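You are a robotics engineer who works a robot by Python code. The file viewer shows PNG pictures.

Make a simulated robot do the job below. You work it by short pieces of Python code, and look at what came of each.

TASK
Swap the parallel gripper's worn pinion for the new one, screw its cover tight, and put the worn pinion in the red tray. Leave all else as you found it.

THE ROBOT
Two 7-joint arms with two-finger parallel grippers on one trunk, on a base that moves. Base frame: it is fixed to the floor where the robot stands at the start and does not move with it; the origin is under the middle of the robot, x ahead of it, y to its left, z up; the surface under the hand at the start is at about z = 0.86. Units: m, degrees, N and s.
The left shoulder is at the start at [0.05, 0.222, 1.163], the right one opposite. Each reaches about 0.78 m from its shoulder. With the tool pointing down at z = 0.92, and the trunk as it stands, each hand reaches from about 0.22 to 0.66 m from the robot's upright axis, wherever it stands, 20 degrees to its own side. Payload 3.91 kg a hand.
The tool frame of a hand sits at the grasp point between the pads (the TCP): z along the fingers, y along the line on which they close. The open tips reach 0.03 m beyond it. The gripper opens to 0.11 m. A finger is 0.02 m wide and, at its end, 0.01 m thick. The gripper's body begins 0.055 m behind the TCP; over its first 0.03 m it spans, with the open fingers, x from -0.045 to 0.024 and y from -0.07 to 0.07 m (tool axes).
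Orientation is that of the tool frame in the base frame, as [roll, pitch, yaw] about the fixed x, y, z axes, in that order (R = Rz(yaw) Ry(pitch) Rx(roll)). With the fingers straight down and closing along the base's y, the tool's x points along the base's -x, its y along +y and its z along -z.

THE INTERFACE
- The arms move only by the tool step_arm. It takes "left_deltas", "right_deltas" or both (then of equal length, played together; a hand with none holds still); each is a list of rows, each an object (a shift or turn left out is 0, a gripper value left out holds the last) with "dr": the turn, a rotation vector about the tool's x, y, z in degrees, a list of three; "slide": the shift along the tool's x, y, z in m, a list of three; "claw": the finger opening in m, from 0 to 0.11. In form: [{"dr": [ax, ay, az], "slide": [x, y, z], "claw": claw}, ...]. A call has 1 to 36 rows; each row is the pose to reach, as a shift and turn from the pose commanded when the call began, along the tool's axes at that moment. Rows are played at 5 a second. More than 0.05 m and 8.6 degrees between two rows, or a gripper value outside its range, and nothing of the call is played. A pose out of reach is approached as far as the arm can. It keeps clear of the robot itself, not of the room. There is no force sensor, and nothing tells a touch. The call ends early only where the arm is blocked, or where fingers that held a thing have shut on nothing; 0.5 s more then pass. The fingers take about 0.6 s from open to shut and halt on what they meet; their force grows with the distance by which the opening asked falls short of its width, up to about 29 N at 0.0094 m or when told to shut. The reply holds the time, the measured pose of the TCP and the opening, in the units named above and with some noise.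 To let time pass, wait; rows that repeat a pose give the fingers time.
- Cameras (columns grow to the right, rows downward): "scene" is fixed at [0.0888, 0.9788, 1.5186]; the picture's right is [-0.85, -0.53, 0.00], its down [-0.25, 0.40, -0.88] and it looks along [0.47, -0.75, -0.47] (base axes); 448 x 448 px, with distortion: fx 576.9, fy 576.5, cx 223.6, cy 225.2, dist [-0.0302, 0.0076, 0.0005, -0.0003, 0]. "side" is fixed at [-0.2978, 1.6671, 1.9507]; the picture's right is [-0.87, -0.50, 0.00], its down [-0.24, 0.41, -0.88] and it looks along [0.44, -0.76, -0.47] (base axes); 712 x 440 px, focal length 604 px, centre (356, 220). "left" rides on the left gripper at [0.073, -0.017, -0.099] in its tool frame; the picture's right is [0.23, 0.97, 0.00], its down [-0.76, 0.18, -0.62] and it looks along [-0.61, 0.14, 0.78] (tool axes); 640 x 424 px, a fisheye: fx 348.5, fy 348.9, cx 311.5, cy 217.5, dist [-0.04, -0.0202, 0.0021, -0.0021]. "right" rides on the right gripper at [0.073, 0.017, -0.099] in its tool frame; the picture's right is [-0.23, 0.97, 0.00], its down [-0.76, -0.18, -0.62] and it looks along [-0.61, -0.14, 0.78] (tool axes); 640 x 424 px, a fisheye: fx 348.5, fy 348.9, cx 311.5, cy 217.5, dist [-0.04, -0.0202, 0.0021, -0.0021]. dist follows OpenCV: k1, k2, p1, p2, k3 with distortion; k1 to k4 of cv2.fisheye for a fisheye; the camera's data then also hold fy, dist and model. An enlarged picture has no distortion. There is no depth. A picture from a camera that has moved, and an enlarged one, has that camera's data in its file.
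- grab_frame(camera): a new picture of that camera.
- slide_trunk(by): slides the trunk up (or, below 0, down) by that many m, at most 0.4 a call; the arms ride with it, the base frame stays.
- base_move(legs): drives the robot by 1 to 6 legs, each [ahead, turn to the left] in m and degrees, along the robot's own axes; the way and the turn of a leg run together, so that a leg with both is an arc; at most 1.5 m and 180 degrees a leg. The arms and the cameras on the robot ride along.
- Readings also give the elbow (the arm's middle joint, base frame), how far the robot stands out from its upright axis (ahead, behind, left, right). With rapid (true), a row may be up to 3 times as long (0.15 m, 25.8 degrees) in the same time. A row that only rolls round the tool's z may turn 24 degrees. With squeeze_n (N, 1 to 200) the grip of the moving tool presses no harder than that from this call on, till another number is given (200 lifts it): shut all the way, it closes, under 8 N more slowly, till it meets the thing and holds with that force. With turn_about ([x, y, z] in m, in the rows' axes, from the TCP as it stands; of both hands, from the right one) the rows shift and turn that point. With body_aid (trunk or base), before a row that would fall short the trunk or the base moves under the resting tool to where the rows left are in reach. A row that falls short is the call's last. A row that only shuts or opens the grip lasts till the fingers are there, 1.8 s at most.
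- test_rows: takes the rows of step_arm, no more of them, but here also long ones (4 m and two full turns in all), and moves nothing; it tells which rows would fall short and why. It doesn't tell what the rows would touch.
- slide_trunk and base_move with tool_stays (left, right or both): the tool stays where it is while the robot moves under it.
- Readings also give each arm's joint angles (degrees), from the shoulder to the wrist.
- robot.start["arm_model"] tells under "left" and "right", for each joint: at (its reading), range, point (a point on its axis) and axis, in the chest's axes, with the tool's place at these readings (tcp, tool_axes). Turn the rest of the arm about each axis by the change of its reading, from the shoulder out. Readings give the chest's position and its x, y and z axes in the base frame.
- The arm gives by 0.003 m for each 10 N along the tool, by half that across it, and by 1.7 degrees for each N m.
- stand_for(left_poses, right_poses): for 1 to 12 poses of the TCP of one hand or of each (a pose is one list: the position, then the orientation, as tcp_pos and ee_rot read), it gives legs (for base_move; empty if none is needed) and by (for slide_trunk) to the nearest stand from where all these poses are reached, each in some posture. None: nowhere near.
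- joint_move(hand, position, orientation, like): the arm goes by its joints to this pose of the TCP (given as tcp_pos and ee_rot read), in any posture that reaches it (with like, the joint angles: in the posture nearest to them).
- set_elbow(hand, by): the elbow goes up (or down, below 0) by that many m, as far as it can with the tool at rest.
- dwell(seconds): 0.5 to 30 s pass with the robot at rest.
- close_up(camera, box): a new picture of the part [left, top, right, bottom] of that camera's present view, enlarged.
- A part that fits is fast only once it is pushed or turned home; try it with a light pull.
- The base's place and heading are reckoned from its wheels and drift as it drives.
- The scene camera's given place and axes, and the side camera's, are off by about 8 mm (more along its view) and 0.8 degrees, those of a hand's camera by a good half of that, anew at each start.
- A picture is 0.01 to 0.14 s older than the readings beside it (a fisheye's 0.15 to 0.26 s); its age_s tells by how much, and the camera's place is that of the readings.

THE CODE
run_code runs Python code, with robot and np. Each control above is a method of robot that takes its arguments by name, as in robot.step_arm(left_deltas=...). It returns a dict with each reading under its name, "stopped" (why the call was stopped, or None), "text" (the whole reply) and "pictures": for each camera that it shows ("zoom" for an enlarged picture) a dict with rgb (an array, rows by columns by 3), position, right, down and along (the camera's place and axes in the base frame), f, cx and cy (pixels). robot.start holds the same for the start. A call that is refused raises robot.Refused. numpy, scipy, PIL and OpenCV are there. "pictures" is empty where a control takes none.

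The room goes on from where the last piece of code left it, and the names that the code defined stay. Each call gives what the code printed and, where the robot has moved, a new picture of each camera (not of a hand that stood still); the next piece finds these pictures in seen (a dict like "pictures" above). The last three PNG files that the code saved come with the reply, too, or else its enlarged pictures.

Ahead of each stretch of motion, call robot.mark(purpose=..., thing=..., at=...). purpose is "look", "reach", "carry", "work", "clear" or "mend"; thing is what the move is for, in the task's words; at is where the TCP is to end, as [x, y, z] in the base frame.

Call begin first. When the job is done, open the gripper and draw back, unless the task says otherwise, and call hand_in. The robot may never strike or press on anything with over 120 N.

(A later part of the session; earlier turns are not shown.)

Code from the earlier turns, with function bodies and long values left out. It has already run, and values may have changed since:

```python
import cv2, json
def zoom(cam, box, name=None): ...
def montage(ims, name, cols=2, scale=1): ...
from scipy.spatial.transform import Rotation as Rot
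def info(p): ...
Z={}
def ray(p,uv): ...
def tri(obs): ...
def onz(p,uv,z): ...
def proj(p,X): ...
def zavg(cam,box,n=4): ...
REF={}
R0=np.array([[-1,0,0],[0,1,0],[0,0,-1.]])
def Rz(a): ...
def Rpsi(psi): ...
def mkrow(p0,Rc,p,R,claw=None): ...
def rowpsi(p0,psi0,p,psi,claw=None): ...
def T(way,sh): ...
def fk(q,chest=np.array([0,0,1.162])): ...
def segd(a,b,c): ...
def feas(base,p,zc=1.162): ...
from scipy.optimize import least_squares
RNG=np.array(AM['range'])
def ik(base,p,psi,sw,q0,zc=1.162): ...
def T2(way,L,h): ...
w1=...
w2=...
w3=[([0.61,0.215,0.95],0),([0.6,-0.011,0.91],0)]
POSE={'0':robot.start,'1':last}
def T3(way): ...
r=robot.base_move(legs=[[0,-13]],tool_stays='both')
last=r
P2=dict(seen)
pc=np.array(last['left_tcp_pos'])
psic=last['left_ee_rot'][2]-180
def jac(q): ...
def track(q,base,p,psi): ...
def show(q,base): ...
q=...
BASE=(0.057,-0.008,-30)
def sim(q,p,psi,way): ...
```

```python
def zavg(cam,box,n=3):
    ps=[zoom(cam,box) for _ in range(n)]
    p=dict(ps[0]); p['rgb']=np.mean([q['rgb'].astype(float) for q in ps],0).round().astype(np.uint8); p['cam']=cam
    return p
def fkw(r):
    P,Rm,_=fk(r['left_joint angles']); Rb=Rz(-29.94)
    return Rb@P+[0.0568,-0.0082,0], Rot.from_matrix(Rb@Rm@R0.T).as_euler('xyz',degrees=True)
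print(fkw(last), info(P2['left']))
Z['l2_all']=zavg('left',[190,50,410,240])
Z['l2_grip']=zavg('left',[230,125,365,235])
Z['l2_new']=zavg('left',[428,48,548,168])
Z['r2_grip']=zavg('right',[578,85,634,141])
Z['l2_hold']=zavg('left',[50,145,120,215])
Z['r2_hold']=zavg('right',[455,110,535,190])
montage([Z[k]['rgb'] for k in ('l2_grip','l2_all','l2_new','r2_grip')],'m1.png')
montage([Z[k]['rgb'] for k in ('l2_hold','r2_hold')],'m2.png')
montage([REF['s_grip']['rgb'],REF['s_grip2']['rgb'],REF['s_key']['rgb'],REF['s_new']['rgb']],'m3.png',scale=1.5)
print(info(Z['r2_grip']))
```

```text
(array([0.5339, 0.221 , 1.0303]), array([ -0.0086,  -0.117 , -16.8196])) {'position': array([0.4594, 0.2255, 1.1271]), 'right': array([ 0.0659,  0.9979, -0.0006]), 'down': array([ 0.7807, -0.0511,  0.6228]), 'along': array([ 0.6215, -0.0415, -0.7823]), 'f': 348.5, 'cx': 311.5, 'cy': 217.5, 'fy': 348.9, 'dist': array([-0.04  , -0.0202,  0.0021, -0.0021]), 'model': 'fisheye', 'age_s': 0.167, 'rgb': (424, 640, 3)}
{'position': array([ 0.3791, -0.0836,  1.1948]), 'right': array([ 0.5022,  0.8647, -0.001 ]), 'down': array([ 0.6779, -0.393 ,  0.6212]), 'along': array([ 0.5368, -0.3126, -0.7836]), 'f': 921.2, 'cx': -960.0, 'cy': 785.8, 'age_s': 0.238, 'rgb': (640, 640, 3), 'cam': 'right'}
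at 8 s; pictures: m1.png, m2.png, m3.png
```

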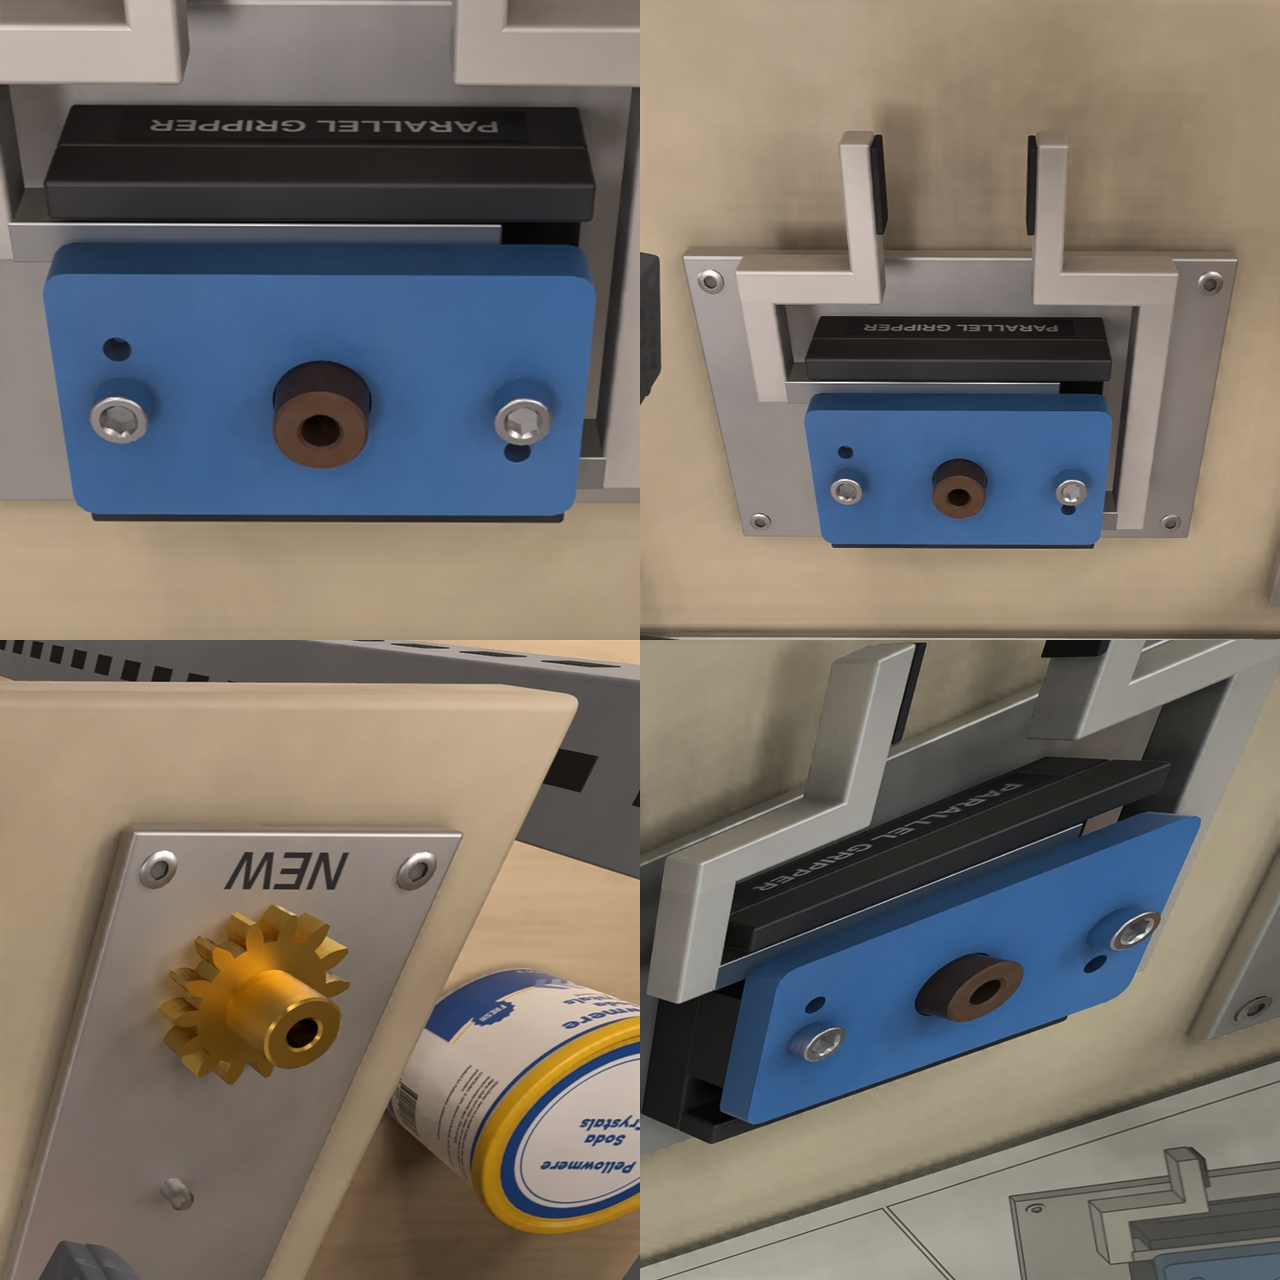

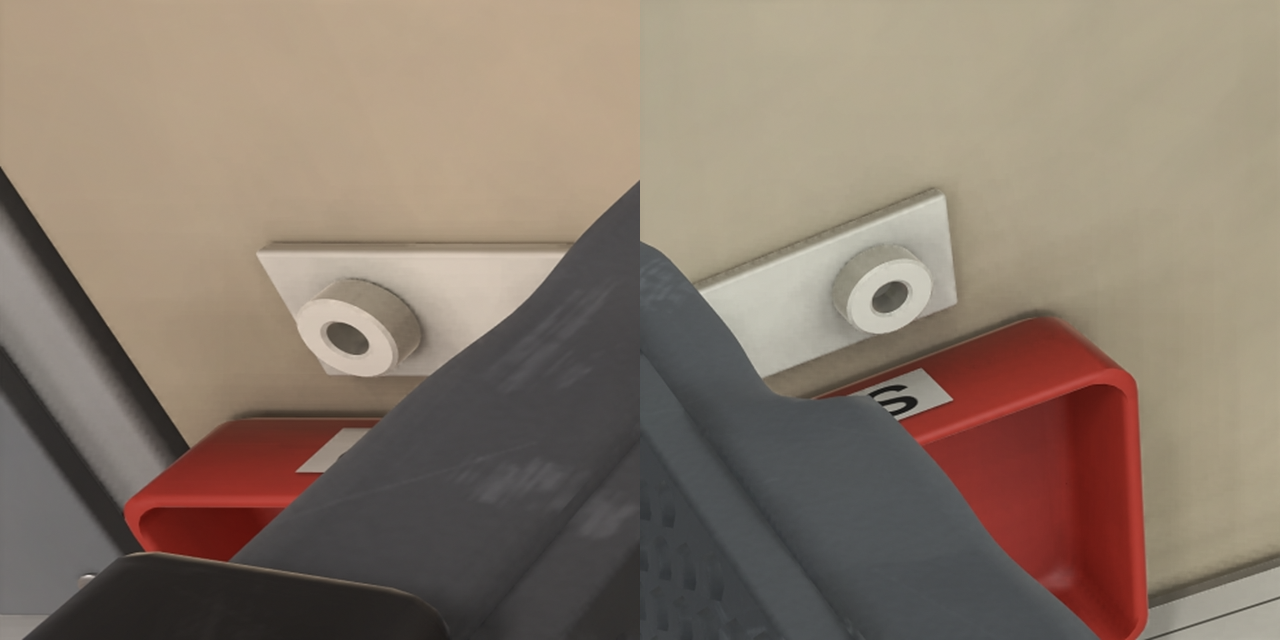

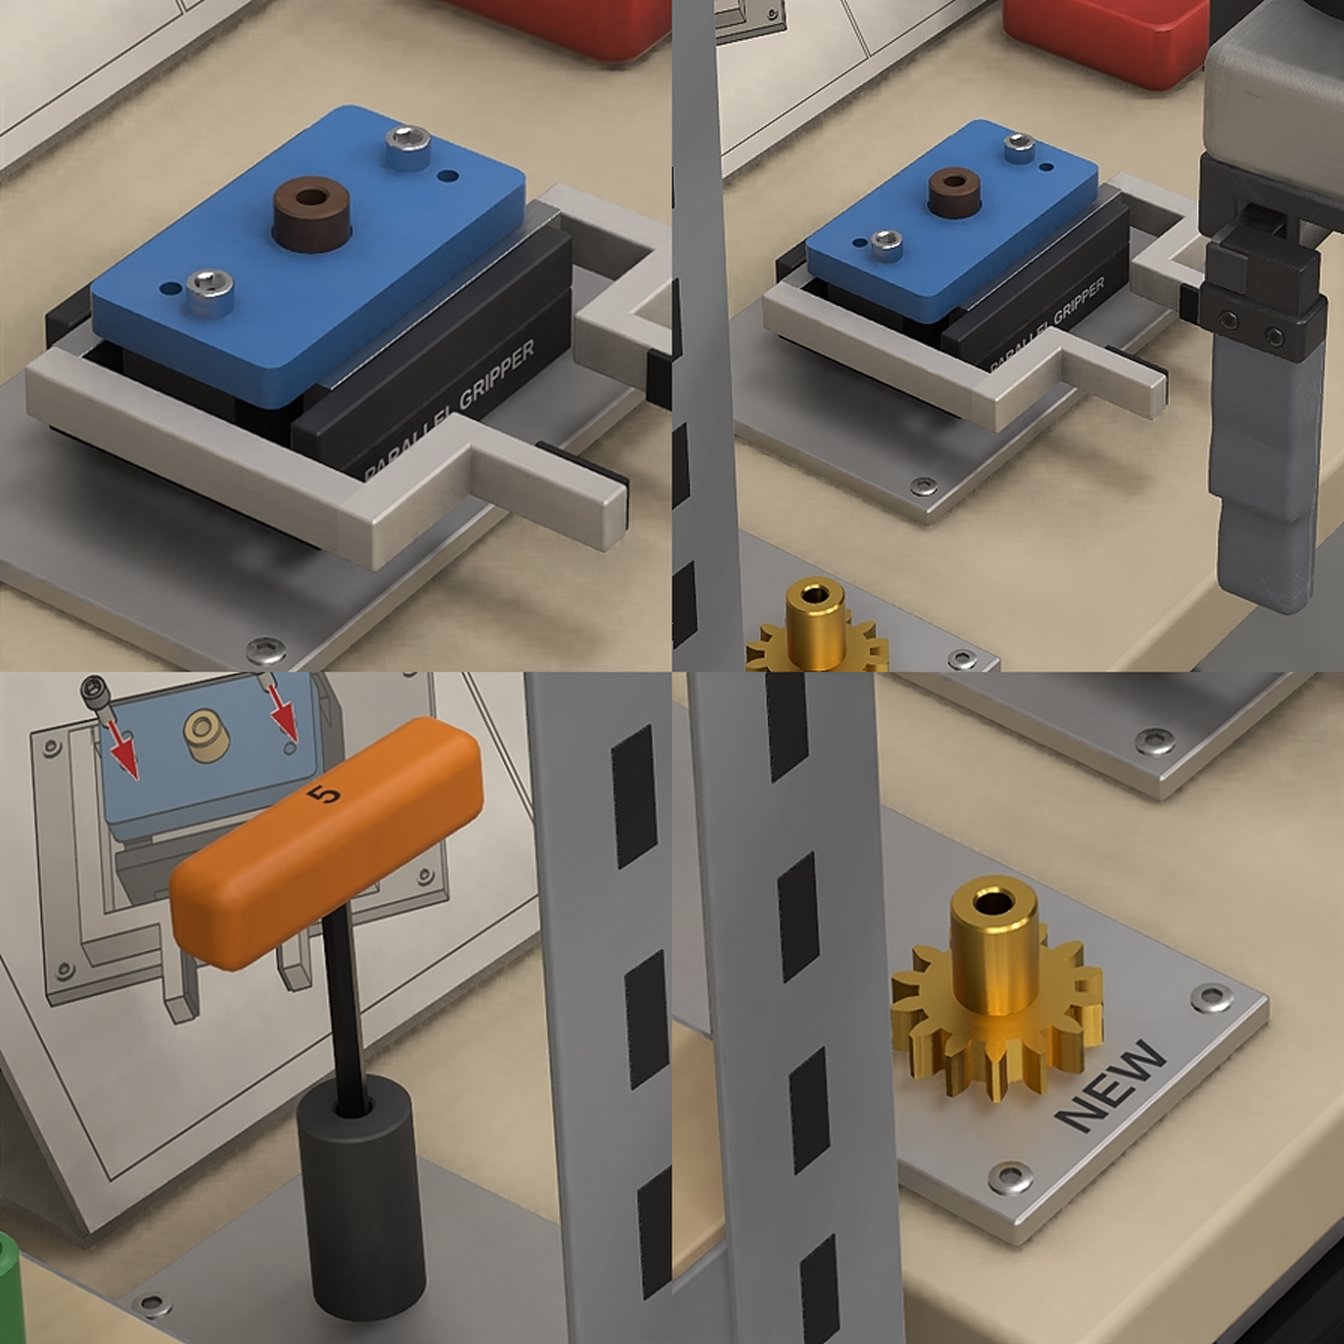

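```python
BH=-29.94; BP=np.array([0.0568,-0.0082,0])
def meas(r):
    P,Rm,_=fk(r['left_joint angles']); Rb=Rz(BH)
    return Rb@P+BP, Rot.from_matrix(Rb@Rm).as_matrix()
pm,Rm=meas(last)
CMD={'p':pm.copy(),'R':Rm.copy(),'psi':-16.82,'claw':0.11}
LOG=[]
def report(r):
    pm,Rm=meas(r); e=Rot.from_matrix(Rm@CMD['R'].T).as_rotvec(degrees=True)
    print('t',r['clock'],'cmd',CMD['p'],round(CMD['psi'],1),'| fk-cmd mm',np.round((pm-CMD['p'])*1000,2),'deg',np.round(e,2),'| read-cmd',np.round((np.array(r['left_tcp_pos'])-CMD['p'])*1000,1),'gap',r['left_finger_gap'])
    print('   q',r['left_joint angles'],'elbow',r['left_elbow'],'chest',r['chest position'],'trunk',r['trunk travel left (down, up)'],'stopped:',r['stopped'])
def play(seq,quiet=False,**kw):
    """seq: list of (p,psi,claw[,R])"""
    global last
    rows=[]
    for s in seq:
        p,psi,claw=s[:3]; R=s[3] if len(s)>3 else Rpsi(psi)
        rv=Rot.from_matrix(CMD['R'].T@R).as_rotvec(degrees=True); want=-(psi-CMD['psi'])
        if np.linalg.norm(rv[:2])<1e-6: rv=np.array([0,0,want])
        elif abs(rv[2]-want)>90: rv=rv*(1-360/np.linalg.norm(rv))
        d={'slide':[round(float(x),7) for x in CMD['R'].T@(np.array(p)-CMD['p'])],'dr':[round(float(x),5) for x in rv]}
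        if claw is not None: d['claw']=float(claw)
        rows.append(d)
    r=robot.step_arm(left_deltas=rows,**kw)
    CMD.update(p=np.array(p,float),R=R,psi=psi)
    cl=[s[2] for s in seq if s[2] is not None]
    if cl: CMD['claw']=cl[-1]
    last=r; LOG.append((dict(CMD),{k:v for k,v in r.items() if k!='pictures'}))
    if not quiet or r['stopped']: report(r)
    if r['stopped']: print(r['text'])
    return r
def ease(n):
    v=np.minimum(np.minimum(np.arange(n)+0.7,np.arange(n)[::-1]+0.7),2.5); return np.cumsum(v)/v.sum()
def path(pts,psi=None,claw=None,v=0.03,w=8.2,start=None,rad=0.02):
    """flowing path through pts (corners rounded), psi and claw blended along it"""
    p0_,psi0,c0=start if start else (CMD['p'],CMD['psi'],CMD['claw'])
    psi=psi0 if psi is None else psi
    P=[np.array(p0_,float)]+[np.array(p,float) for p in pts]; Q=[P[0]]
    for a,b,c in zip(P,P[1:],P[2:]):
        k=min(rad,0.5*np.linalg.norm(b-a),0.5*np.linalg.norm(c-b))
        s=b+(a-b)/np.linalg.norm(a-b)*k; e=b+(c-b)/np.linalg.norm(c-b)*k
        Q+=[(1-t)**2*s+2*t*(1-t)*b+t*t*e for t in np.linspace(0,1,9)]
    Q=np.array(Q+[P[-1]]); s=np.r_[0,np.cumsum(np.linalg.norm(np.diff(Q,axis=0),axis=1))]
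    n=1
    while True:
        u=ease(n); m=np.diff(np.r_[0,u]).max()
        if m*s[-1]<=v and m*abs(psi-psi0)<=w: break
        n+=1
    return [(np.array([np.interp(t*s[-1],s,Q[:,i]) for i in range(3)]),psi0+(psi-psi0)*t,None if claw is None else c0+(claw-c0)*t) for t in u]
robot.mark(purpose='reach',thing='hex key',at=[0.68,0.368,0.985])
r=play(path([[0.655,0.285,1.045]],psi=87.3,claw=0.07))
print(r['text']); print(r['pictures'].keys())
```

```text
t 11.3 cmd [0.655 0.285 1.045] 87.3 | fk-cmd mm [ 0.86 -0.05 -0.79] deg [0.22 0.12 0.19] | read-cmd [ 1.3  0.8 -1.1] gap 0.0698
   q [-29.9, 97.6, 36.1, 82.1, 95.6, -97.0, 114.0] elbow [0.3933, 0.3951, 1.1986] chest [0.0565, -0.0076, 1.1626] trunk [-0.404, 0.078] stopped: None
clock: 11.3
left_tcp_pos: [0.6563, 0.2858, 1.0439]
left_ee_rot: [179.9, 0.2, -92.5]
left_finger_gap: 0.0698
left_joint angles: [-29.9, 97.6, 36.1, 82.1, 95.6, -97.0, 114.0]
left_elbow: [0.3933, 0.3951, 1.1986]
right_tcp_pos: [0.4448, -0.1213, 1.0958]
right_ee_rot: [-180.0, -0.1, 163.0]
right_finger_gap: 0.1103
right_joint angles: [98.4, -4.8, -76.0, 76.9, -84.4, 104.8, -109.4]
right_elbow: [0.2641, -0.3348, 1.2088]
left joints allow a turn about the tool's z of: [280.0, -50.0]
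trunk travel left (down, up): [-0.404, 0.078]
robot x, y, heading: [0.0571, -0.0087, -30.1]
stands out: [0.447, 0.293, 0.6, 0.293]
chest position: [0.0565, -0.0076, 1.1626]
chest axes: [[0.8665, -0.4992, -0.0001], [0.4992, 0.8665, 0.0], [0.0001, 0.0, 1.0]]
dict_keys([])
at 11 s; pictures: scene, left, side
```

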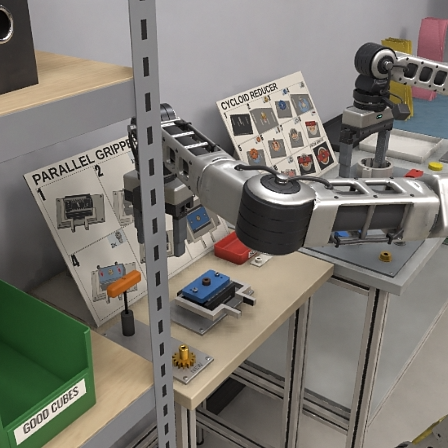

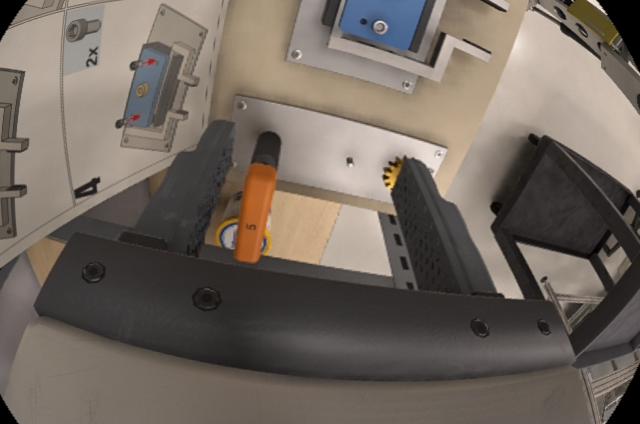

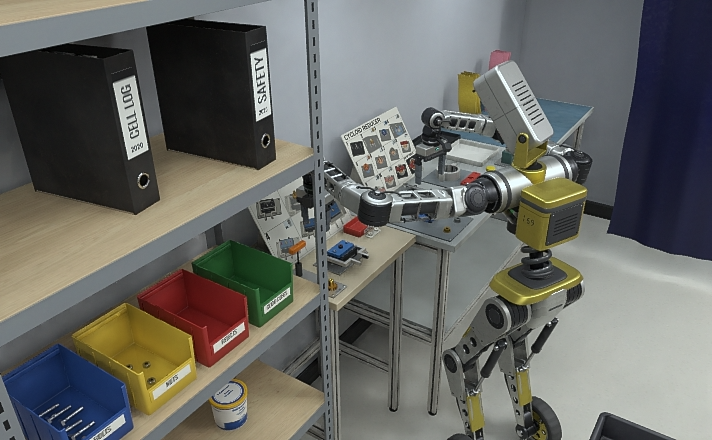

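```python
POSE['3']=last
Z['l3_grip']=zavg('left',[280,0,430,110])
Z['l3_key']=zavg('left',[190,90,330,270])
Z['l3_new']=zavg('left',[335,110,455,210])
Z['s3_f']=zavg('scene',[125,180,205,260])
montage([Z[k]['rgb'] for k in ('l3_grip','l3_key','l3_new','s3_f')],'m1.png')
print(info(Z['l3_key']))
for k in '0123':
    r=POSE[k]; print(k, r['left_tcp_pos'], r['chest axes'][1][0])
```

```text
{'position': array([0.67  , 0.2109, 1.1417]), 'right': array([-0.9829, -0.1843,  0.0003]), 'down': array([-0.1436,  0.767 ,  0.6253]), 'along': array([-0.1155,  0.6147, -0.7803]), 'f': 1133.3, 'cx': 507.4, 'cy': 459.6, 'age_s': 0.157, 'rgb': (640, 640, 3), 'cam': 'left'}
0 [0.3901, 0.3588, 1.0297] 0.0
1 [0.5315, 0.2268, 1.0297] 0.2802
2 [0.5344, 0.2208, 1.0303] 0.4991
3 [0.6563, 0.2858, 1.0439] 0.4992
at 11 s; pictures: m1.png
```

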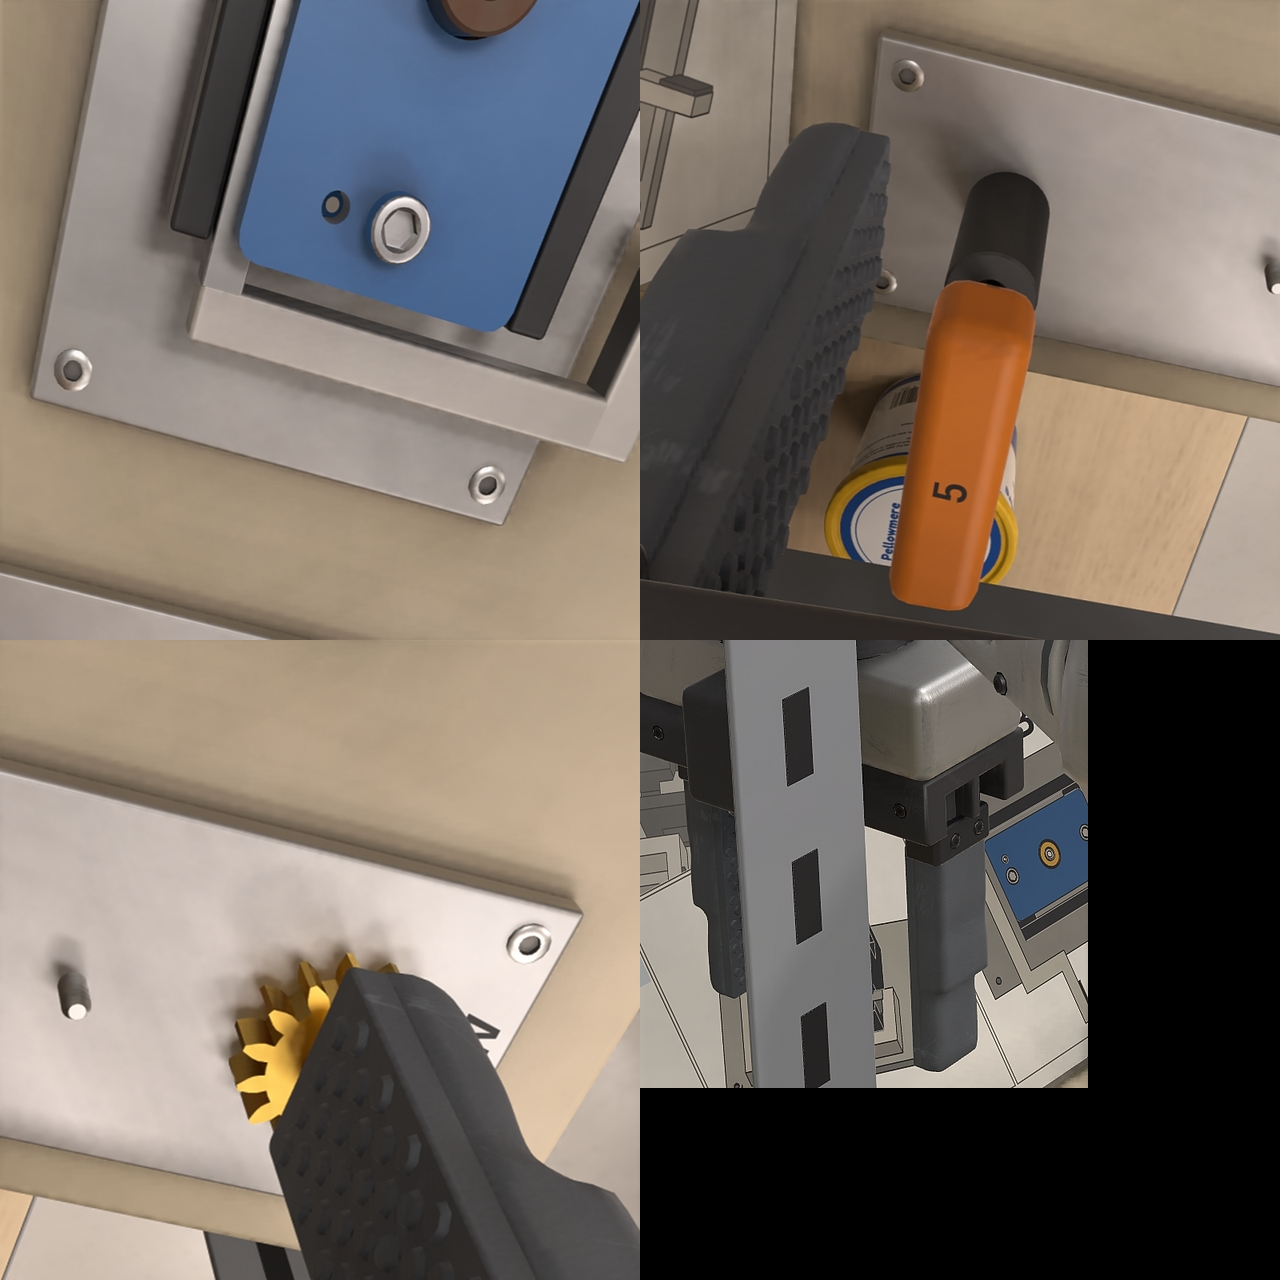

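```python
for k in REF: Z['R'+k]=REF[k]
def sc(u,v,s): return ((u+0.5)/s-0.5,(v+0.5)/s-0.5)
OBS={ # picture: (camera, pose id, {landmark: uv})
'l_new':('left','0',{'new':(291,415),'kFR':(160,132),'kFL':(516,213)}),
'l_hold':('left','0',{'h1':(151,300),'h2':(348,337)}),
'r_new':('right','0',{'new':(310,402),'kFR':(181,310),'kFL':(371,281)}),
'r_key':('right','0',{'hold':(195,270),'key5':(364,409),'kBR':(17,262)}),
'r_hold':('right','0',{'h1':(208,335),'h2':(431,307)}),
'l1_grip':('left','1',{'dR':(122,356),'sR':(124,427),'worn':(325,438),'sL':(527,430)}),
'l1_all':('left','1',{'gFR':(77,286),'gFL':(575,289),'gBR':(127,525),'gBL':(536,528)}),
'l1_new':('left','1',{'kFR':(156,225),'kFL':(418,227),'new':(302,391)}),
'l2_grip':('left','2',{'dR':(117,349),'sR':(119,420),'worn':(320,430),'sL':(523,422)}),
'l2_all':('left','2',{'gFR':(70,281),'gFL':(570,283),'gBR':(120,522),'gBL':(530,523)}),
'l2_new':('left','2',{'kFR':(158,230),'kFL':(417,231),'new':(302,393)}),
'l2_hold':('left','2',{'h1':(346,338)}),
'r2_grip':('right','2',{'dR':(175,364),'sR':(183,404),'worn':(344,351),'sL':(495,290),'dL':(455,323),'kBR':(614,368)}),
'r2_hold':('right','2',{'h2':(249,297)}),
'Rs_grip':('scene','',{'sL':sc(209,283,1.5),'sR':sc(408,140,1.5),'worn':sc(311,197,1.5),'dL':sc(170,288,1.5),'dR':sc(447,176,1.5),'gFL':sc(265,650,1.5)}),
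'Rs_key':('scene','',{'hold':sc(355,436,1.5),'key5':sc(323,123,1.5),'kBL':sc(152,631,1.5)}),
'Rs_new':('scene','',{'new':sc(321,229,1.5),'kFR':sc(539,325,1.5),'kFL':sc(338,505,1.5),'gFL':sc(482,69,1.5)}),
's1_hold':('scene','',{'h2':sc(587,585,2),'h1':sc(706,493,2)}),
'l3_grip':('left','3',{'sL':(400,230),'dL':(335,207),'gBL':(72,370),'gFL':(487,485)}),
'l3_key':('left','3',{'kBR':(267,75),'key5':(310,492)}),
'l3_new':('left','3',{'kFR':(529,304)}),
}
def camR(p): return Rot.from_matrix(np.c_[p['right'],p['down'],p['along']]).as_matrix()
def toolpose(k):
    r=POSE[k]
    if k in('0','1'):
        P,Rm,_=fk(r['left_joint angles']); h={'0':0,'1':-16.27}[k]; b={'0':[0,0,0],'1':[0.0568,-0.0082,0]}[k]
        return Rz(h)@P+b, Rot.from_matrix(Rz(h)@Rm).as_matrix()
    return meas(r)
for k,n in (('0','l_new'),('1','l1_all'),('2','l2_all'),('3','l3_key')):
    P,Rm=toolpose(k); print(k,Rm.T@(Z[n]['position']-P),Rot.from_matrix(Rm.T@camR(Z[n])).as_euler('xyz',degrees=True))
MR0=Rot.from_matrix([toolpose(k)[1].T@camR(Z[n]) for k,n in (('0','l_new'),('1','l1_all'),('2','l2_all'),('3','l3_key'))]).mean().as_matrix()
MP0=np.array([0.073,-0.017,-0.099])
def rv(v): return Rot.from_rotvec(np.radians(v)).as_matrix()
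def runBA(verbose=True,extra=None):
    global LM,CAMP,MOUNT,SOL
    names=sorted({l for _,_,o in OBS.values() for l in o})
    views=sorted({(c,k) for c,k,_ in OBS.values()})
    nom={}
    for n,(c,k,_) in OBS.items(): nom[(c,k)]=toolpose(k) if c=='left' else (np.array(Z[n]['position']),camR(Z[n]))
    idx={}; sig=[]
    def add(n,s): idx[n]=slice(len(sig),len(sig)+len(s)); sig.extend(s)
    add('mL',[4,4,4,.45,.45,.45]); add('mR',[4,4,4,.45,.45,.45]); add('o0',[2,2,.6]); add('o1',[1,1,.3]); add('fs',[.002]*3)
    for v in views: add(v,[10,10,15,.8,.8,.8] if v[0]=='scene' else [.3,.3,.3,.05,.05,.05] if v[0]=='left' else [1,1,1,.1,.1,.1])
    npar=len(sig); sig=np.array(sig); x0=list(np.zeros(npar))
    for l in names:
        ob=[(Z[n],o[l]) for n,(c,k,o) in OBS.items() if l in o]
        x0+=list(1000*(tri(ob)[0] if len({tuple(p['position']) for p,_ in ob})>2 else onz(*ob[0],0.865)))
    def cams(x):
        out={}
        for v in views:
            c,k=v; P,R=nom[v]; d=x[idx[v]]
            P=P+R@d[:3]/1000; R=R@rv(d[3:])
            if c=='left': m=x[idx['mL']]; P=P+R@(MP0+m[:3]/1000); R=R@MR0@rv(m[3:])
            if c=='right': m=x[idx['mR']]; P=P+R@m[:3]/1000; R=R@rv(m[3:])
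            for o in {'0':['o0','o1'],'1':['o1']}.get(k,[]):
                e=x[idx[o]]; P=Rz(e[2])@(P-BP)+BP+[e[0]/1000,e[1]/1000,0]; R=Rz(e[2])@R
            out[v]=(P,R,1+x[idx['fs']][['left','right','scene'].index(c)])
        return out
    def res(x,pr=False):
        C=cams(x); L={l:x[npar+3*i:npar+3*i+3]/1000 for i,l in enumerate(names)}; out=[x[:npar]/sig]
        for n,(c,k,o) in OBS.items():
            P,R,fs=C[(c,k)]; p=Z[n]; s=''
            for l,uv in o.items():
                v=R.T@(L[l]-P); e=p['f']*fs*v[:2]/v[2]+[p['cx'],p['cy']]-uv; out.append(e/(1.5 if l in('key5','hold') else SIGPX)); s+=f' {l} {np.round(e,1)}'
            if pr: print(n,s)
        for grp in ([l for l in names if l[0] in 'gk' and l[1] in 'FB'],['sL','sR'],['dL','dR'],['h1','h2']):
            zz=np.array([L[l][2] for l in grp]); out.append((zz-zz.mean())/0.00005)
        if extra: out.append(extra(x,idx,L))
        return np.concatenate(out)
    s=least_squares(res,np.array(x0),loss='soft_l1',f_scale=2); x=s.x
    cov=np.sqrt(np.diag(np.linalg.inv(s.jac.T@s.jac)))
    LM={l:x[npar+3*i:npar+3*i+3]/1000 for i,l in enumerate(names)}; CAMP=cams(x); m=x[idx['mL']]; MOUNT=(MP0+m[:3]/1000,MR0@rv(m[3:])); SOL={k:x[v] for k,v in idx.items()}
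    print('cost',s.cost)
    if verbose:
        res(x,True)
        for k,v in idx.items(): print(k,np.round(x[v],3),'+-',np.round(cov[v],3))
        for i,l in enumerate(names): print(l,LM[l],np.round(cov[npar+3*i:npar+3*i+3],2))
SIGPX=0.7
runBA()
```

```text
0 [ 0.0745 -0.0161 -0.0988] [-38.6048   0.041   76.8698]
1 [ 0.0726 -0.0167 -0.099 ] [-38.4906   0.0637  76.7826]
2 [ 0.0724 -0.0172 -0.097 ] [-38.4123  -0.0008  76.9566]
3 [ 0.073  -0.0172 -0.0978] [-38.4751  -0.0586  76.8674]
cost 28.819315517038085
l_new  new [0.  0.8] kFR [-0.1 -0.4] kFL [ 0.2 -0.2]
l_hold  h1 [ 0.1 -0.2] h2 [-0.2  0.2]
r_new  new [-0.9 -0.5] kFR [0.8 0.1] kFL [0.  0.1]
r_key  hold [-0.  -0.2] key5 [-0.3 -0.5] kBR [0.4 0.4]
r_hold  h1 [-0.3 -0.1] h2 [0.2 0.2]
l1_grip  dR [0.3 0.2] sR [ 0.1 -0.1] worn [-0.5 -0.3] sL [-0.2 -0.1]
l1_all  gFR [-0.2 -0. ] gFL [-0.5  1. ] gBR [0.1 0.4] gBL [0.5 0.2]
l1_new  kFR [ 0.  -0.3] kFL [ 0.5 -0.1] new [0.2 0.3]
l2_grip  dR [-0.1 -0.2] sR [-0.2 -0.2] worn [0.1 0.2] sL [-0.  -0.2]
l2_all  gFR [0.2 0. ] gFL [-0.1  0.4] gBR [-0.1 -0.4] gBL [0.6 0.4]
l2_new  kFR [-0.2 -0.4] kFL [-0.7 -0.1] new [ 0.3 -0.1]
l2_hold  h1 [0.2 0.3]
r2_grip  dR [-0.3 -0.1] sR [ 0.2 -0.2] worn [0.3 0.2] sL [-0.2  0.2] dL [-0.   0.5] kBR [ 0.  -0.5]
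r2_hold  h2 [ 0.1 -0.1]
Rs_grip  sL [-0.2  0. ] sR [-0.6 -1.1] worn [-0.2  0.4] dL [-0.4 -0.1] dR [ 0.1 -0.1] gFL [-0.1  0.3]
Rs_key  hold [-0.1 -0.1] key5 [1.  0.1] kBL [ 0. -0.]
Rs_new  new [0.8 0.6] kFR [-0.  -0.4] kFL [-0.3 -0.4] gFL [0.2 0.3]
s1_hold  h2 [ 0.3 -0.2] h1 [0.4 0.4]
l3_grip  sL [-0.1  0.3] dL [0.4 0.1] gBL [ 0.3 -0.5] gFL [0.7 0.5]
l3_key  kBR [-0.2 -0.5] key5 [-0.7  0.7]
l3_new  kFR [-1.1 -0.4]
mL [-4.899 -2.716  2.391 -0.228  0.041  0.109] +- [0.884 0.899 2.948 0.109 0.162 0.195]
mR [-1.181  0.781 -1.49  -0.143 -0.496 -0.363] +- [2.832 2.405 2.643 0.135 0.189 0.204]
o0 [-1.69  -0.47  -0.442] +- [1.271 1.21  0.081]
o1 [ 0.201 -0.195 -0.31 ] +- [0.489 0.664 0.069]
fs [ 0.    -0.002 -0.   ] +- [0.002 0.002 0.002]
('left', '0') [ 0.011  0.062 -0.203 -0.008 -0.012  0.001] +- [0.294 0.297 0.288 0.043 0.049 0.047]
('left', '1') [-0.053  0.008 -0.432 -0.037 -0.004 -0.003] +- [0.291 0.29  0.261 0.049 0.047 0.047]
('left', '2') [ 0.047 -0.085  0.456  0.02  -0.012 -0.095] +- [0.288 0.292 0.252 0.043 0.047 0.059]
('left', '3') [-0.028 -0.001  0.203  0.02   0.027  0.1  ] +- [0.3   0.3   0.277 0.05  0.052 0.066]
('right', '0') [-0.934  0.158 -0.316 -0.044 -0.049 -0.013] +- [0.936 0.825 0.848 0.091 0.089 0.08 ]
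('right', '2') [ 0.839 -0.109  0.22   0.036  0.027 -0.003] +- [0.919 0.824 0.85  0.091 0.087 0.08 ]
('scene', '') [-8.044 -7.897 12.238  0.294  0.405 -0.105] +- [4.096 3.761 6.399 0.135 0.235 0.19 ]
dL [0.6331 0.2339 0.9027] [0.59 0.59 3.42]
dR [0.607  0.1669 0.9027] [0.68 0.94 3.42]
gBL [0.6728 0.2749 0.863 ] [0.76 0.57 3.58]
gBR [0.6619 0.1194 0.863 ] [1.08 1.32 3.58]
gFL [0.5779 0.2814 0.863 ] [0.34 0.34 3.58]
gFR [0.5671 0.126  0.863 ] [0.81 1.21 3.58]
h1 [ 0.6039 -0.0259  0.8687] [1.45 2.18 3.58]
h2 [0.6068 0.0142 0.8687] [1.3  1.91 3.58]
hold [0.683  0.3584 0.9066] [0.98 0.81 3.46]
kBL [0.7161 0.3856 0.863 ] [1.28 1.05 3.58]
kBR [0.7117 0.3264 0.863 ] [1.   0.73 3.58]
kFL [0.5303 0.3986 0.863 ] [0.59 0.76 3.58]
kFR [0.5262 0.3391 0.863 ] [0.45 0.45 3.58]
key5 [0.6835 0.3584 0.9789] [0.88 0.8  3.22]
new [0.5553 0.3669 0.8923] [0.44 0.56 3.48]
sL [0.6226 0.2347 0.9082] [0.54 0.57 3.4 ]
sR [0.6177 0.1661 0.9082] [0.72 0.95 3.4 ]
worn [0.62   0.2004 0.9111] [0.62 0.75 3.39]
at 11 s; pictures: none, as the robot has not moved
```

```python
def ex1(x,idx,L):
    d=lambda a,b:np.linalg.norm(L[a]-L[b])*1000
    return np.array([(d('gFL','gFR')-154)/0.2,(d('kFR','kBR')-184)/0.2,(d('sL','sR')-68)/0.1])
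runBA(False,ex1); print(SOL['mL'],SOL['o0'],SOL['o1'],SOL['fs']); print(MOUNT[0])
for l in LM: print(l,LM[l])
def toolpic(p):
    q=dict(p); q.update(position=MOUNT[0],right=MOUNT[1][:,0],down=MOUNT[1][:,1],along=MOUNT[1][:,2]); return q
def withpose(p,P,R):
    q=dict(p); q.update(position=P,right=R[:,0],down=R[:,1],along=R[:,2]); return q
def draw(p,polys,col=(0,255,0),im=None):
    im=p['rgb'].copy() if im is None else im
    for pl in polys:
        uv=np.array([proj(p,X) for X in pl]); cv2.polylines(im,[np.round(uv*16).astype(np.int32)],False,col,1,cv2.LINE_AA,4)
    return im
def fing(g): return [[[.01,s*g/2,-.03],[.01,s*g/2,.03],[-.01,s*g/2,.03],[-.01,s*g/2,-.03]] for s in (1,-1)]
montage([draw(toolpic(Z[n]),fing(g)) for n,g in (('l_f1',.11),('l_f2',.11),('l3_key',.07),('l3_new',.07))],'m1.png')
```

```text
cost 30.39825310233237
[-5.7775 -1.6589  1.9547 -0.2214  0.0564  0.1017] [-0.1634 -1.6409 -0.4696] [ 0.3048 -0.3373 -0.3009] [ 0.0002 -0.002  -0.0002]
[ 0.0672 -0.0187 -0.097 ]
dL [0.6325 0.2346 0.9056]
dR [0.6066 0.1683 0.9056]
gBL [0.6717 0.2752 0.8663]
gBR [0.6609 0.1214 0.8663]
gFL [0.5778 0.2816 0.8663]
gFR [0.5671 0.1279 0.8663]
h1 [ 0.6036 -0.0224  0.8718]
h2 [0.6064 0.0173 0.8718]
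hold [0.6818 0.3578 0.9094]
kBL [0.7145 0.3848 0.8663]
kBR [0.7102 0.3262 0.8663]
kFL [0.5307 0.3975 0.8663]
kFR [0.5267 0.3386 0.8663]
key5 [0.6823 0.3578 0.981 ]
new [0.5554 0.3661 0.8952]
sL [0.622  0.2354 0.911 ]
sR [0.6172 0.1675 0.911 ]
worn [0.6195 0.2014 0.9139]
at 11 s; pictures: m1.png
```

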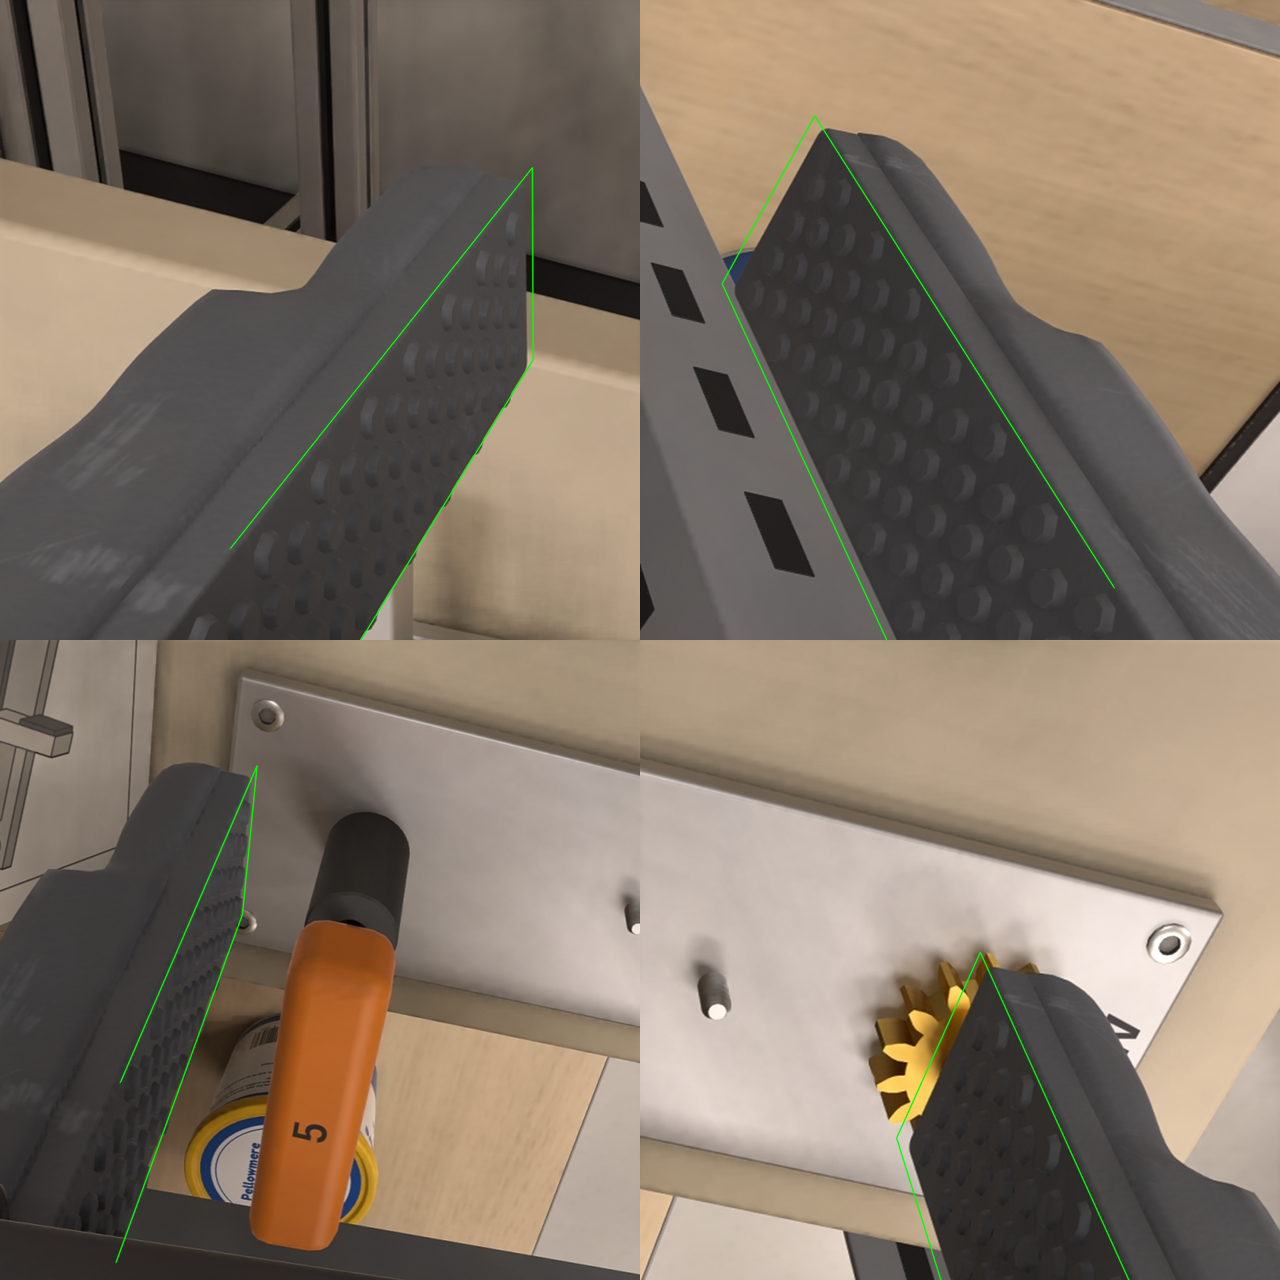

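```python
from scipy.ndimage import map_coordinates, gaussian_filter, gaussian_filter1d
def samp(im,uv):
    uv=np.asarray(uv); return np.stack([map_coordinates(im[...,c].astype(float),[uv[...,1],uv[...,0]],order=1,mode='nearest') for c in range(3)],-1)
def edgepts(im,a,b,n=12,w=6):
    a=np.array(a,float); b=np.array(b,float); t=(b-a)/np.linalg.norm(b-a); nr=np.array([-t[1],t[0]]); s=np.arange(-w,w+.01,.25); out=[]
    for f in np.linspace(0,1,n):
        c=a+(b-a)*f; pr=np.mean([samp(im,c+k*t+s[:,None]*nr) for k in (-2,-1,0,1,2)],0)
        g=np.linalg.norm(gaussian_filter1d(pr,3,axis=0,order=1),axis=1); out.append(c+s[np.argmax(g)]*nr)
    return np.array(out)
E={'l_f1':(.1099,-1,(526,200),(527,355)),'l_f2':(.1099,1,(172,148),(100,278)),'l3_key':(.0698,-1,(250,142),(249,155)),'l3_new':(.0698,1,(342,342),(276,485))}
A=[];b=[]
for n,(g,s,a_,b_) in E.items():
    pts=edgepts(Z[n]['rgb'],a_,b_); k=np.array([(lambda d:d[1]/d[2])(ray(toolpic(Z[n]),uv)[1]) for uv in pts]); print(n,np.median(k),k.std())
    A.append([1,np.median(k),-s]); b.append(s*g/2)   # ycam + k*depth = s*(g/2+recess)
sol,*_=np.linalg.lstsq(np.array(A),np.array(b),rcond=None); print('ycam, depth, recess',sol*1000,(np.array(A)@sol-b)*1000)
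for rec in (0,0.0005):
    A2=np.array(A); sol2,*_=np.linalg.lstsq(A2[:,:2],np.array(b)-A2[:,2]*rec,rcond=None); print(rec,sol2*1000,(A2[:,:2]@sol2+A2[:,2]*rec-b)*1000)
# tip corners -> x of the camera
for n,uvs in (('l_f1',[(526,183),(527,368)]),('l_f2',[(182,129),(93,290)]),('l3_new',[(349,327),(268,503)])):
    print(n,[round(float((lambda d:d[0]/d[2])(ray(toolpic(Z[n]),uv)[1])*sol[1]*1000),2) for uv in uvs])
```

```text
l_f1 -0.29089532170869853 0.00024006804779621527
l_f2 0.5900668142405464 0.000765064432269659
l3_key -0.133101279775531 0.000150570073805011
l3_new 0.4322075066206871 0.0009744274351151643
ycam, depth, recess [-19.001  127.0381   1.0079] [ 0.0021  0.0021 -0.0021 -0.0021]
0 [-18.603  124.3773] [ 0.1662 -0.1621 -0.2578  0.2538]
0.0005 [-18.8005 125.6973] [ 0.0848 -0.0807 -0.1309  0.1268]
l_f1 [-58.87, -78.33]
l_f2 [-58.4, -77.75]
l3_new [-58.41, -77.55]
at 11 s; pictures: none, as the robot has not moved
```

```python
def ex2(x,idx,L):
    return np.r_[ex1(x,idx,L),(MP0*1000+x[idx['mL']][:3]-[68.1,-19.0,-97.2])/[.4,.3,.3]]
runBA(False,ex2); print(SOL['mL'],MOUNT[0])
for l in LM: print(l,LM[l])
def cal(n,view=None):
    p=Z[n] if isinstance(n,str) else n
    P,R,fs=CAMP[view or OBS[n][:2]]; q=withpose(p,P,R); q['f']=p['f']*fs; return q
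def orange(p):
    im=cv2.resize(p['rgb'],None,fx=3,fy=3,interpolation=cv2.INTER_CUBIC).astype(float)
    m=((im[...,0]>1.5*im[...,1])&(im[...,0]>2.2*im[...,2])&(im[...,0]>70)).astype(np.uint8)
    m=cv2.morphologyEx(m,cv2.MORPH_OPEN,cv2.getStructuringElement(cv2.MORPH_ELLIPSE,(21,21)))
    c=max(cv2.findContours(m,cv2.RETR_EXTERNAL,cv2.CHAIN_APPROX_NONE)[0],key=cv2.contourArea)[:,0]
    return (c+0.5)/3-0.5
def projN(p,X):
    v=np.asarray(X)-p['position']; z=v@p['along']; return np.stack([p['f']*(v@p['right'])/z+p['cx'],p['f']*(v@p['down'])/z+p['cy']],-1)
DIRS=np.array([[np.cos(a),np.sin(a)] for a in np.linspace(0,2*np.pi,72,endpoint=False)])
def planes(p,c):
    h=(c@DIRS.T).max(0); n=DIRS[:,:1]*p['f']*np.array(p['right'])+DIRS[:,1:]*p['f']*np.array(p['down'])+(DIRS@[p['cx'],p['cy']]-h)[:,None]*np.array(p['along'])
    return n/np.linalg.norm(n,axis=1,keepdims=True)
SG=np.array([[a,b,c] for a in(1,-1) for b in(1,-1) for c in(1,-1)])
vs=[cal(n) for n in ('Rs_key','r_key','l3_key')]; cs=[orange(p) for p in vs]; pls=[planes(p,c) for p,c in zip(vs,cs)]
def hres(x):
    C=x[:3]/1000+(SG*(x[4:7]/2-x[7]))@(Rz(x[3])@rv([0,x[8],0])).T/1000
    return np.concatenate([((C-p['position'])@n.T).max(0)*1000+x[7] for p,n in zip(vs,pls)])
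s=least_squares(hres,[682,358,972,86,80,18,18,3,0],loss='soft_l1',f_scale=.2); print(s.x,np.std(s.fun))
ims=[]
for p,c in zip(vs,cs):
    im=p['rgb'].copy(); cv2.polylines(im,[np.round(c).astype(np.int32)],True,(0,255,0),1); ims.append(draw(p,[[s.x[:3]/1000+[0,0,.02],s.x[:3]/1000-[0,0,.107]]],(255,0,255),im))
montage(ims,'m1.png',cols=3)
for a,b in (('gFL','gFR'),('gBL','gBR'),('sL','sR'),('kFL','kFR'),('kBR','kFR')): d=LM[a]-LM[b]; print(a,b,np.degrees(np.arctan2(d[1],d[0])))
```

```text
cost 31.136653745528303
[-5.1204 -1.9198  1.8011 -0.2966  0.0374  0.1843] [ 0.0679 -0.0189 -0.0972]
dL [0.6324 0.2344 0.9056]
dR [0.6064 0.1681 0.9056]
gBL [0.6717 0.275  0.8664]
gBR [0.6606 0.1211 0.8664]
gFL [0.5777 0.2815 0.8664]
gFR [0.5668 0.1278 0.8664]
h1 [ 0.6031 -0.0226  0.8718]
h2 [0.606  0.0171 0.8718]
hold [0.6819 0.3576 0.9095]
kBL [0.7146 0.3845 0.8664]
kBR [0.7102 0.3259 0.8664]
kFL [0.5308 0.3976 0.8664]
kFR [0.5267 0.3386 0.8664]
key5 [0.6825 0.3575 0.9811]
new [0.5555 0.3661 0.8954]
sL [0.622  0.2352 0.9111]
sR [0.617  0.1673 0.911 ]
worn [0.6193 0.2012 0.9139]
[682.3087 357.3685 970.8752  86.0072  69.7235  17.637   19.3433   4.8099  -0.011 ] 0.15017700446284596
gFL gFR 85.93864472821332
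gBL gBR 85.8863446345104
sL sR 85.8648156520193
kFL kFR 85.98860759597486
kBR kFR -3.9712981508598433
at 11 s; pictures: m1.png
```

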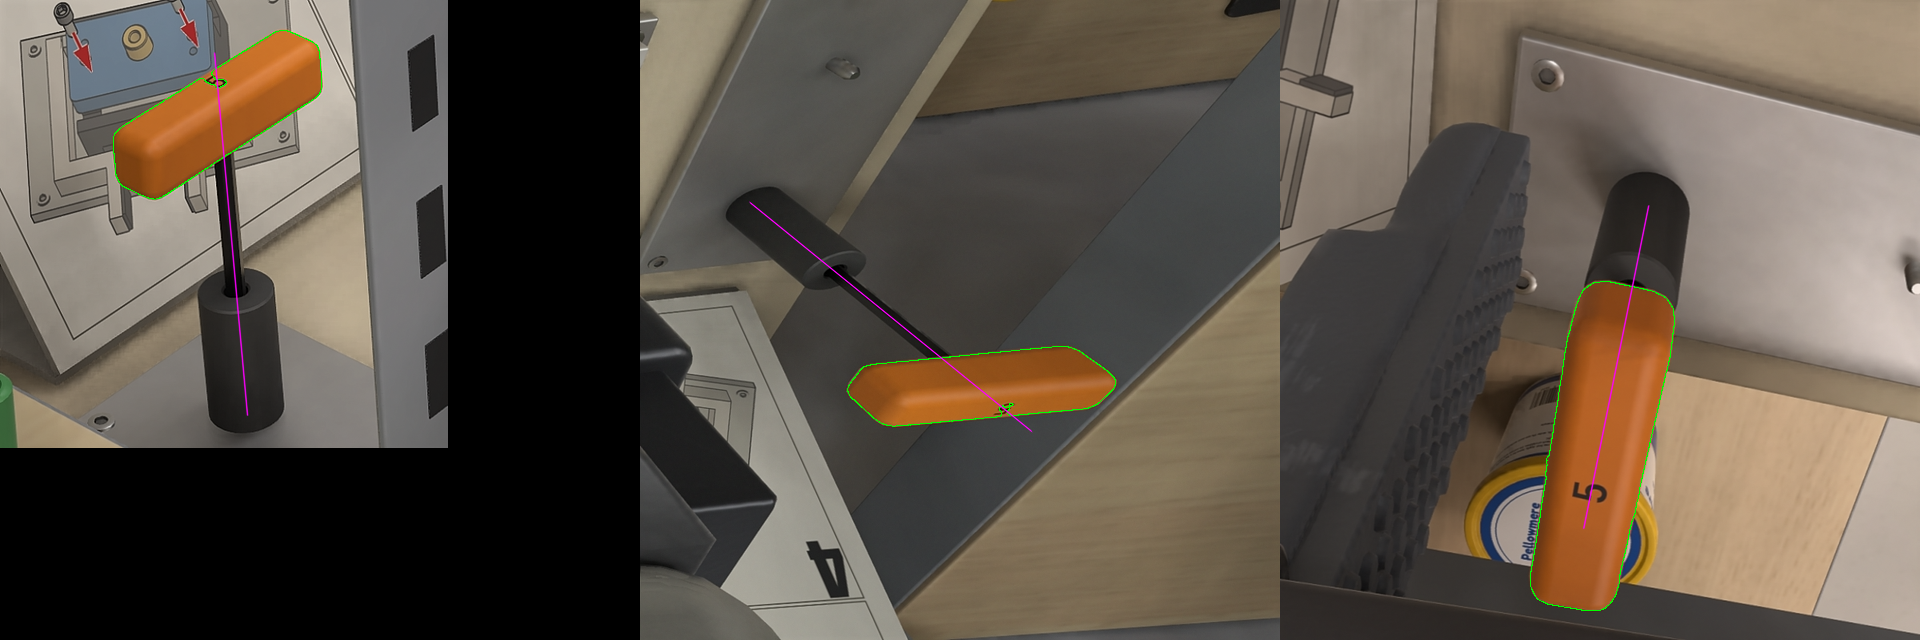

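```python
KEY=np.array([0.6823,0.3574,0.9709])
def sync(r=None):
    pm,Rm=meas(r or last); d=Rot.from_matrix(Rm@CMD['R'].T).as_rotvec(degrees=True)
    CMD.update(p=pm,R=Rm,psi=CMD['psi']+d[2])
sync()
G=KEY-[0,0,0.016]
robot.mark(purpose='reach',thing='hex key',at=G.tolist())
r=play(path([[G[0],G[1],1.03],G],psi=86,claw=0.04,v=0.022,rad=0.025))
POSE['4']=last
Z['l4_key']=zavg('left',[200,40,420,300])
Z['s4_key']=zavg('scene',[88,255,162,329])
montage([Z['l4_key']['rgb'],Z['s4_key']['rgb']],'m1.png')
```

```text
t 13.5 cmd [0.6823 0.3574 0.9549] 86.0 | fk-cmd mm [-1.03 -0.27 -0.84] deg [-0.28 -0.02 -0.27] | read-cmd [-0.2 -1.5 -0.2] gap 0.0416
   q [-41.7, 97.8, 29.1, 66.9, 100.8, -80.5, 96.2] elbow [0.3959, 0.3919, 1.1897] chest [0.0564, -0.0075, 1.1626] trunk [-0.404, 0.078] stopped: None
at 14 s; pictures: scene, left, side, m1.png
```

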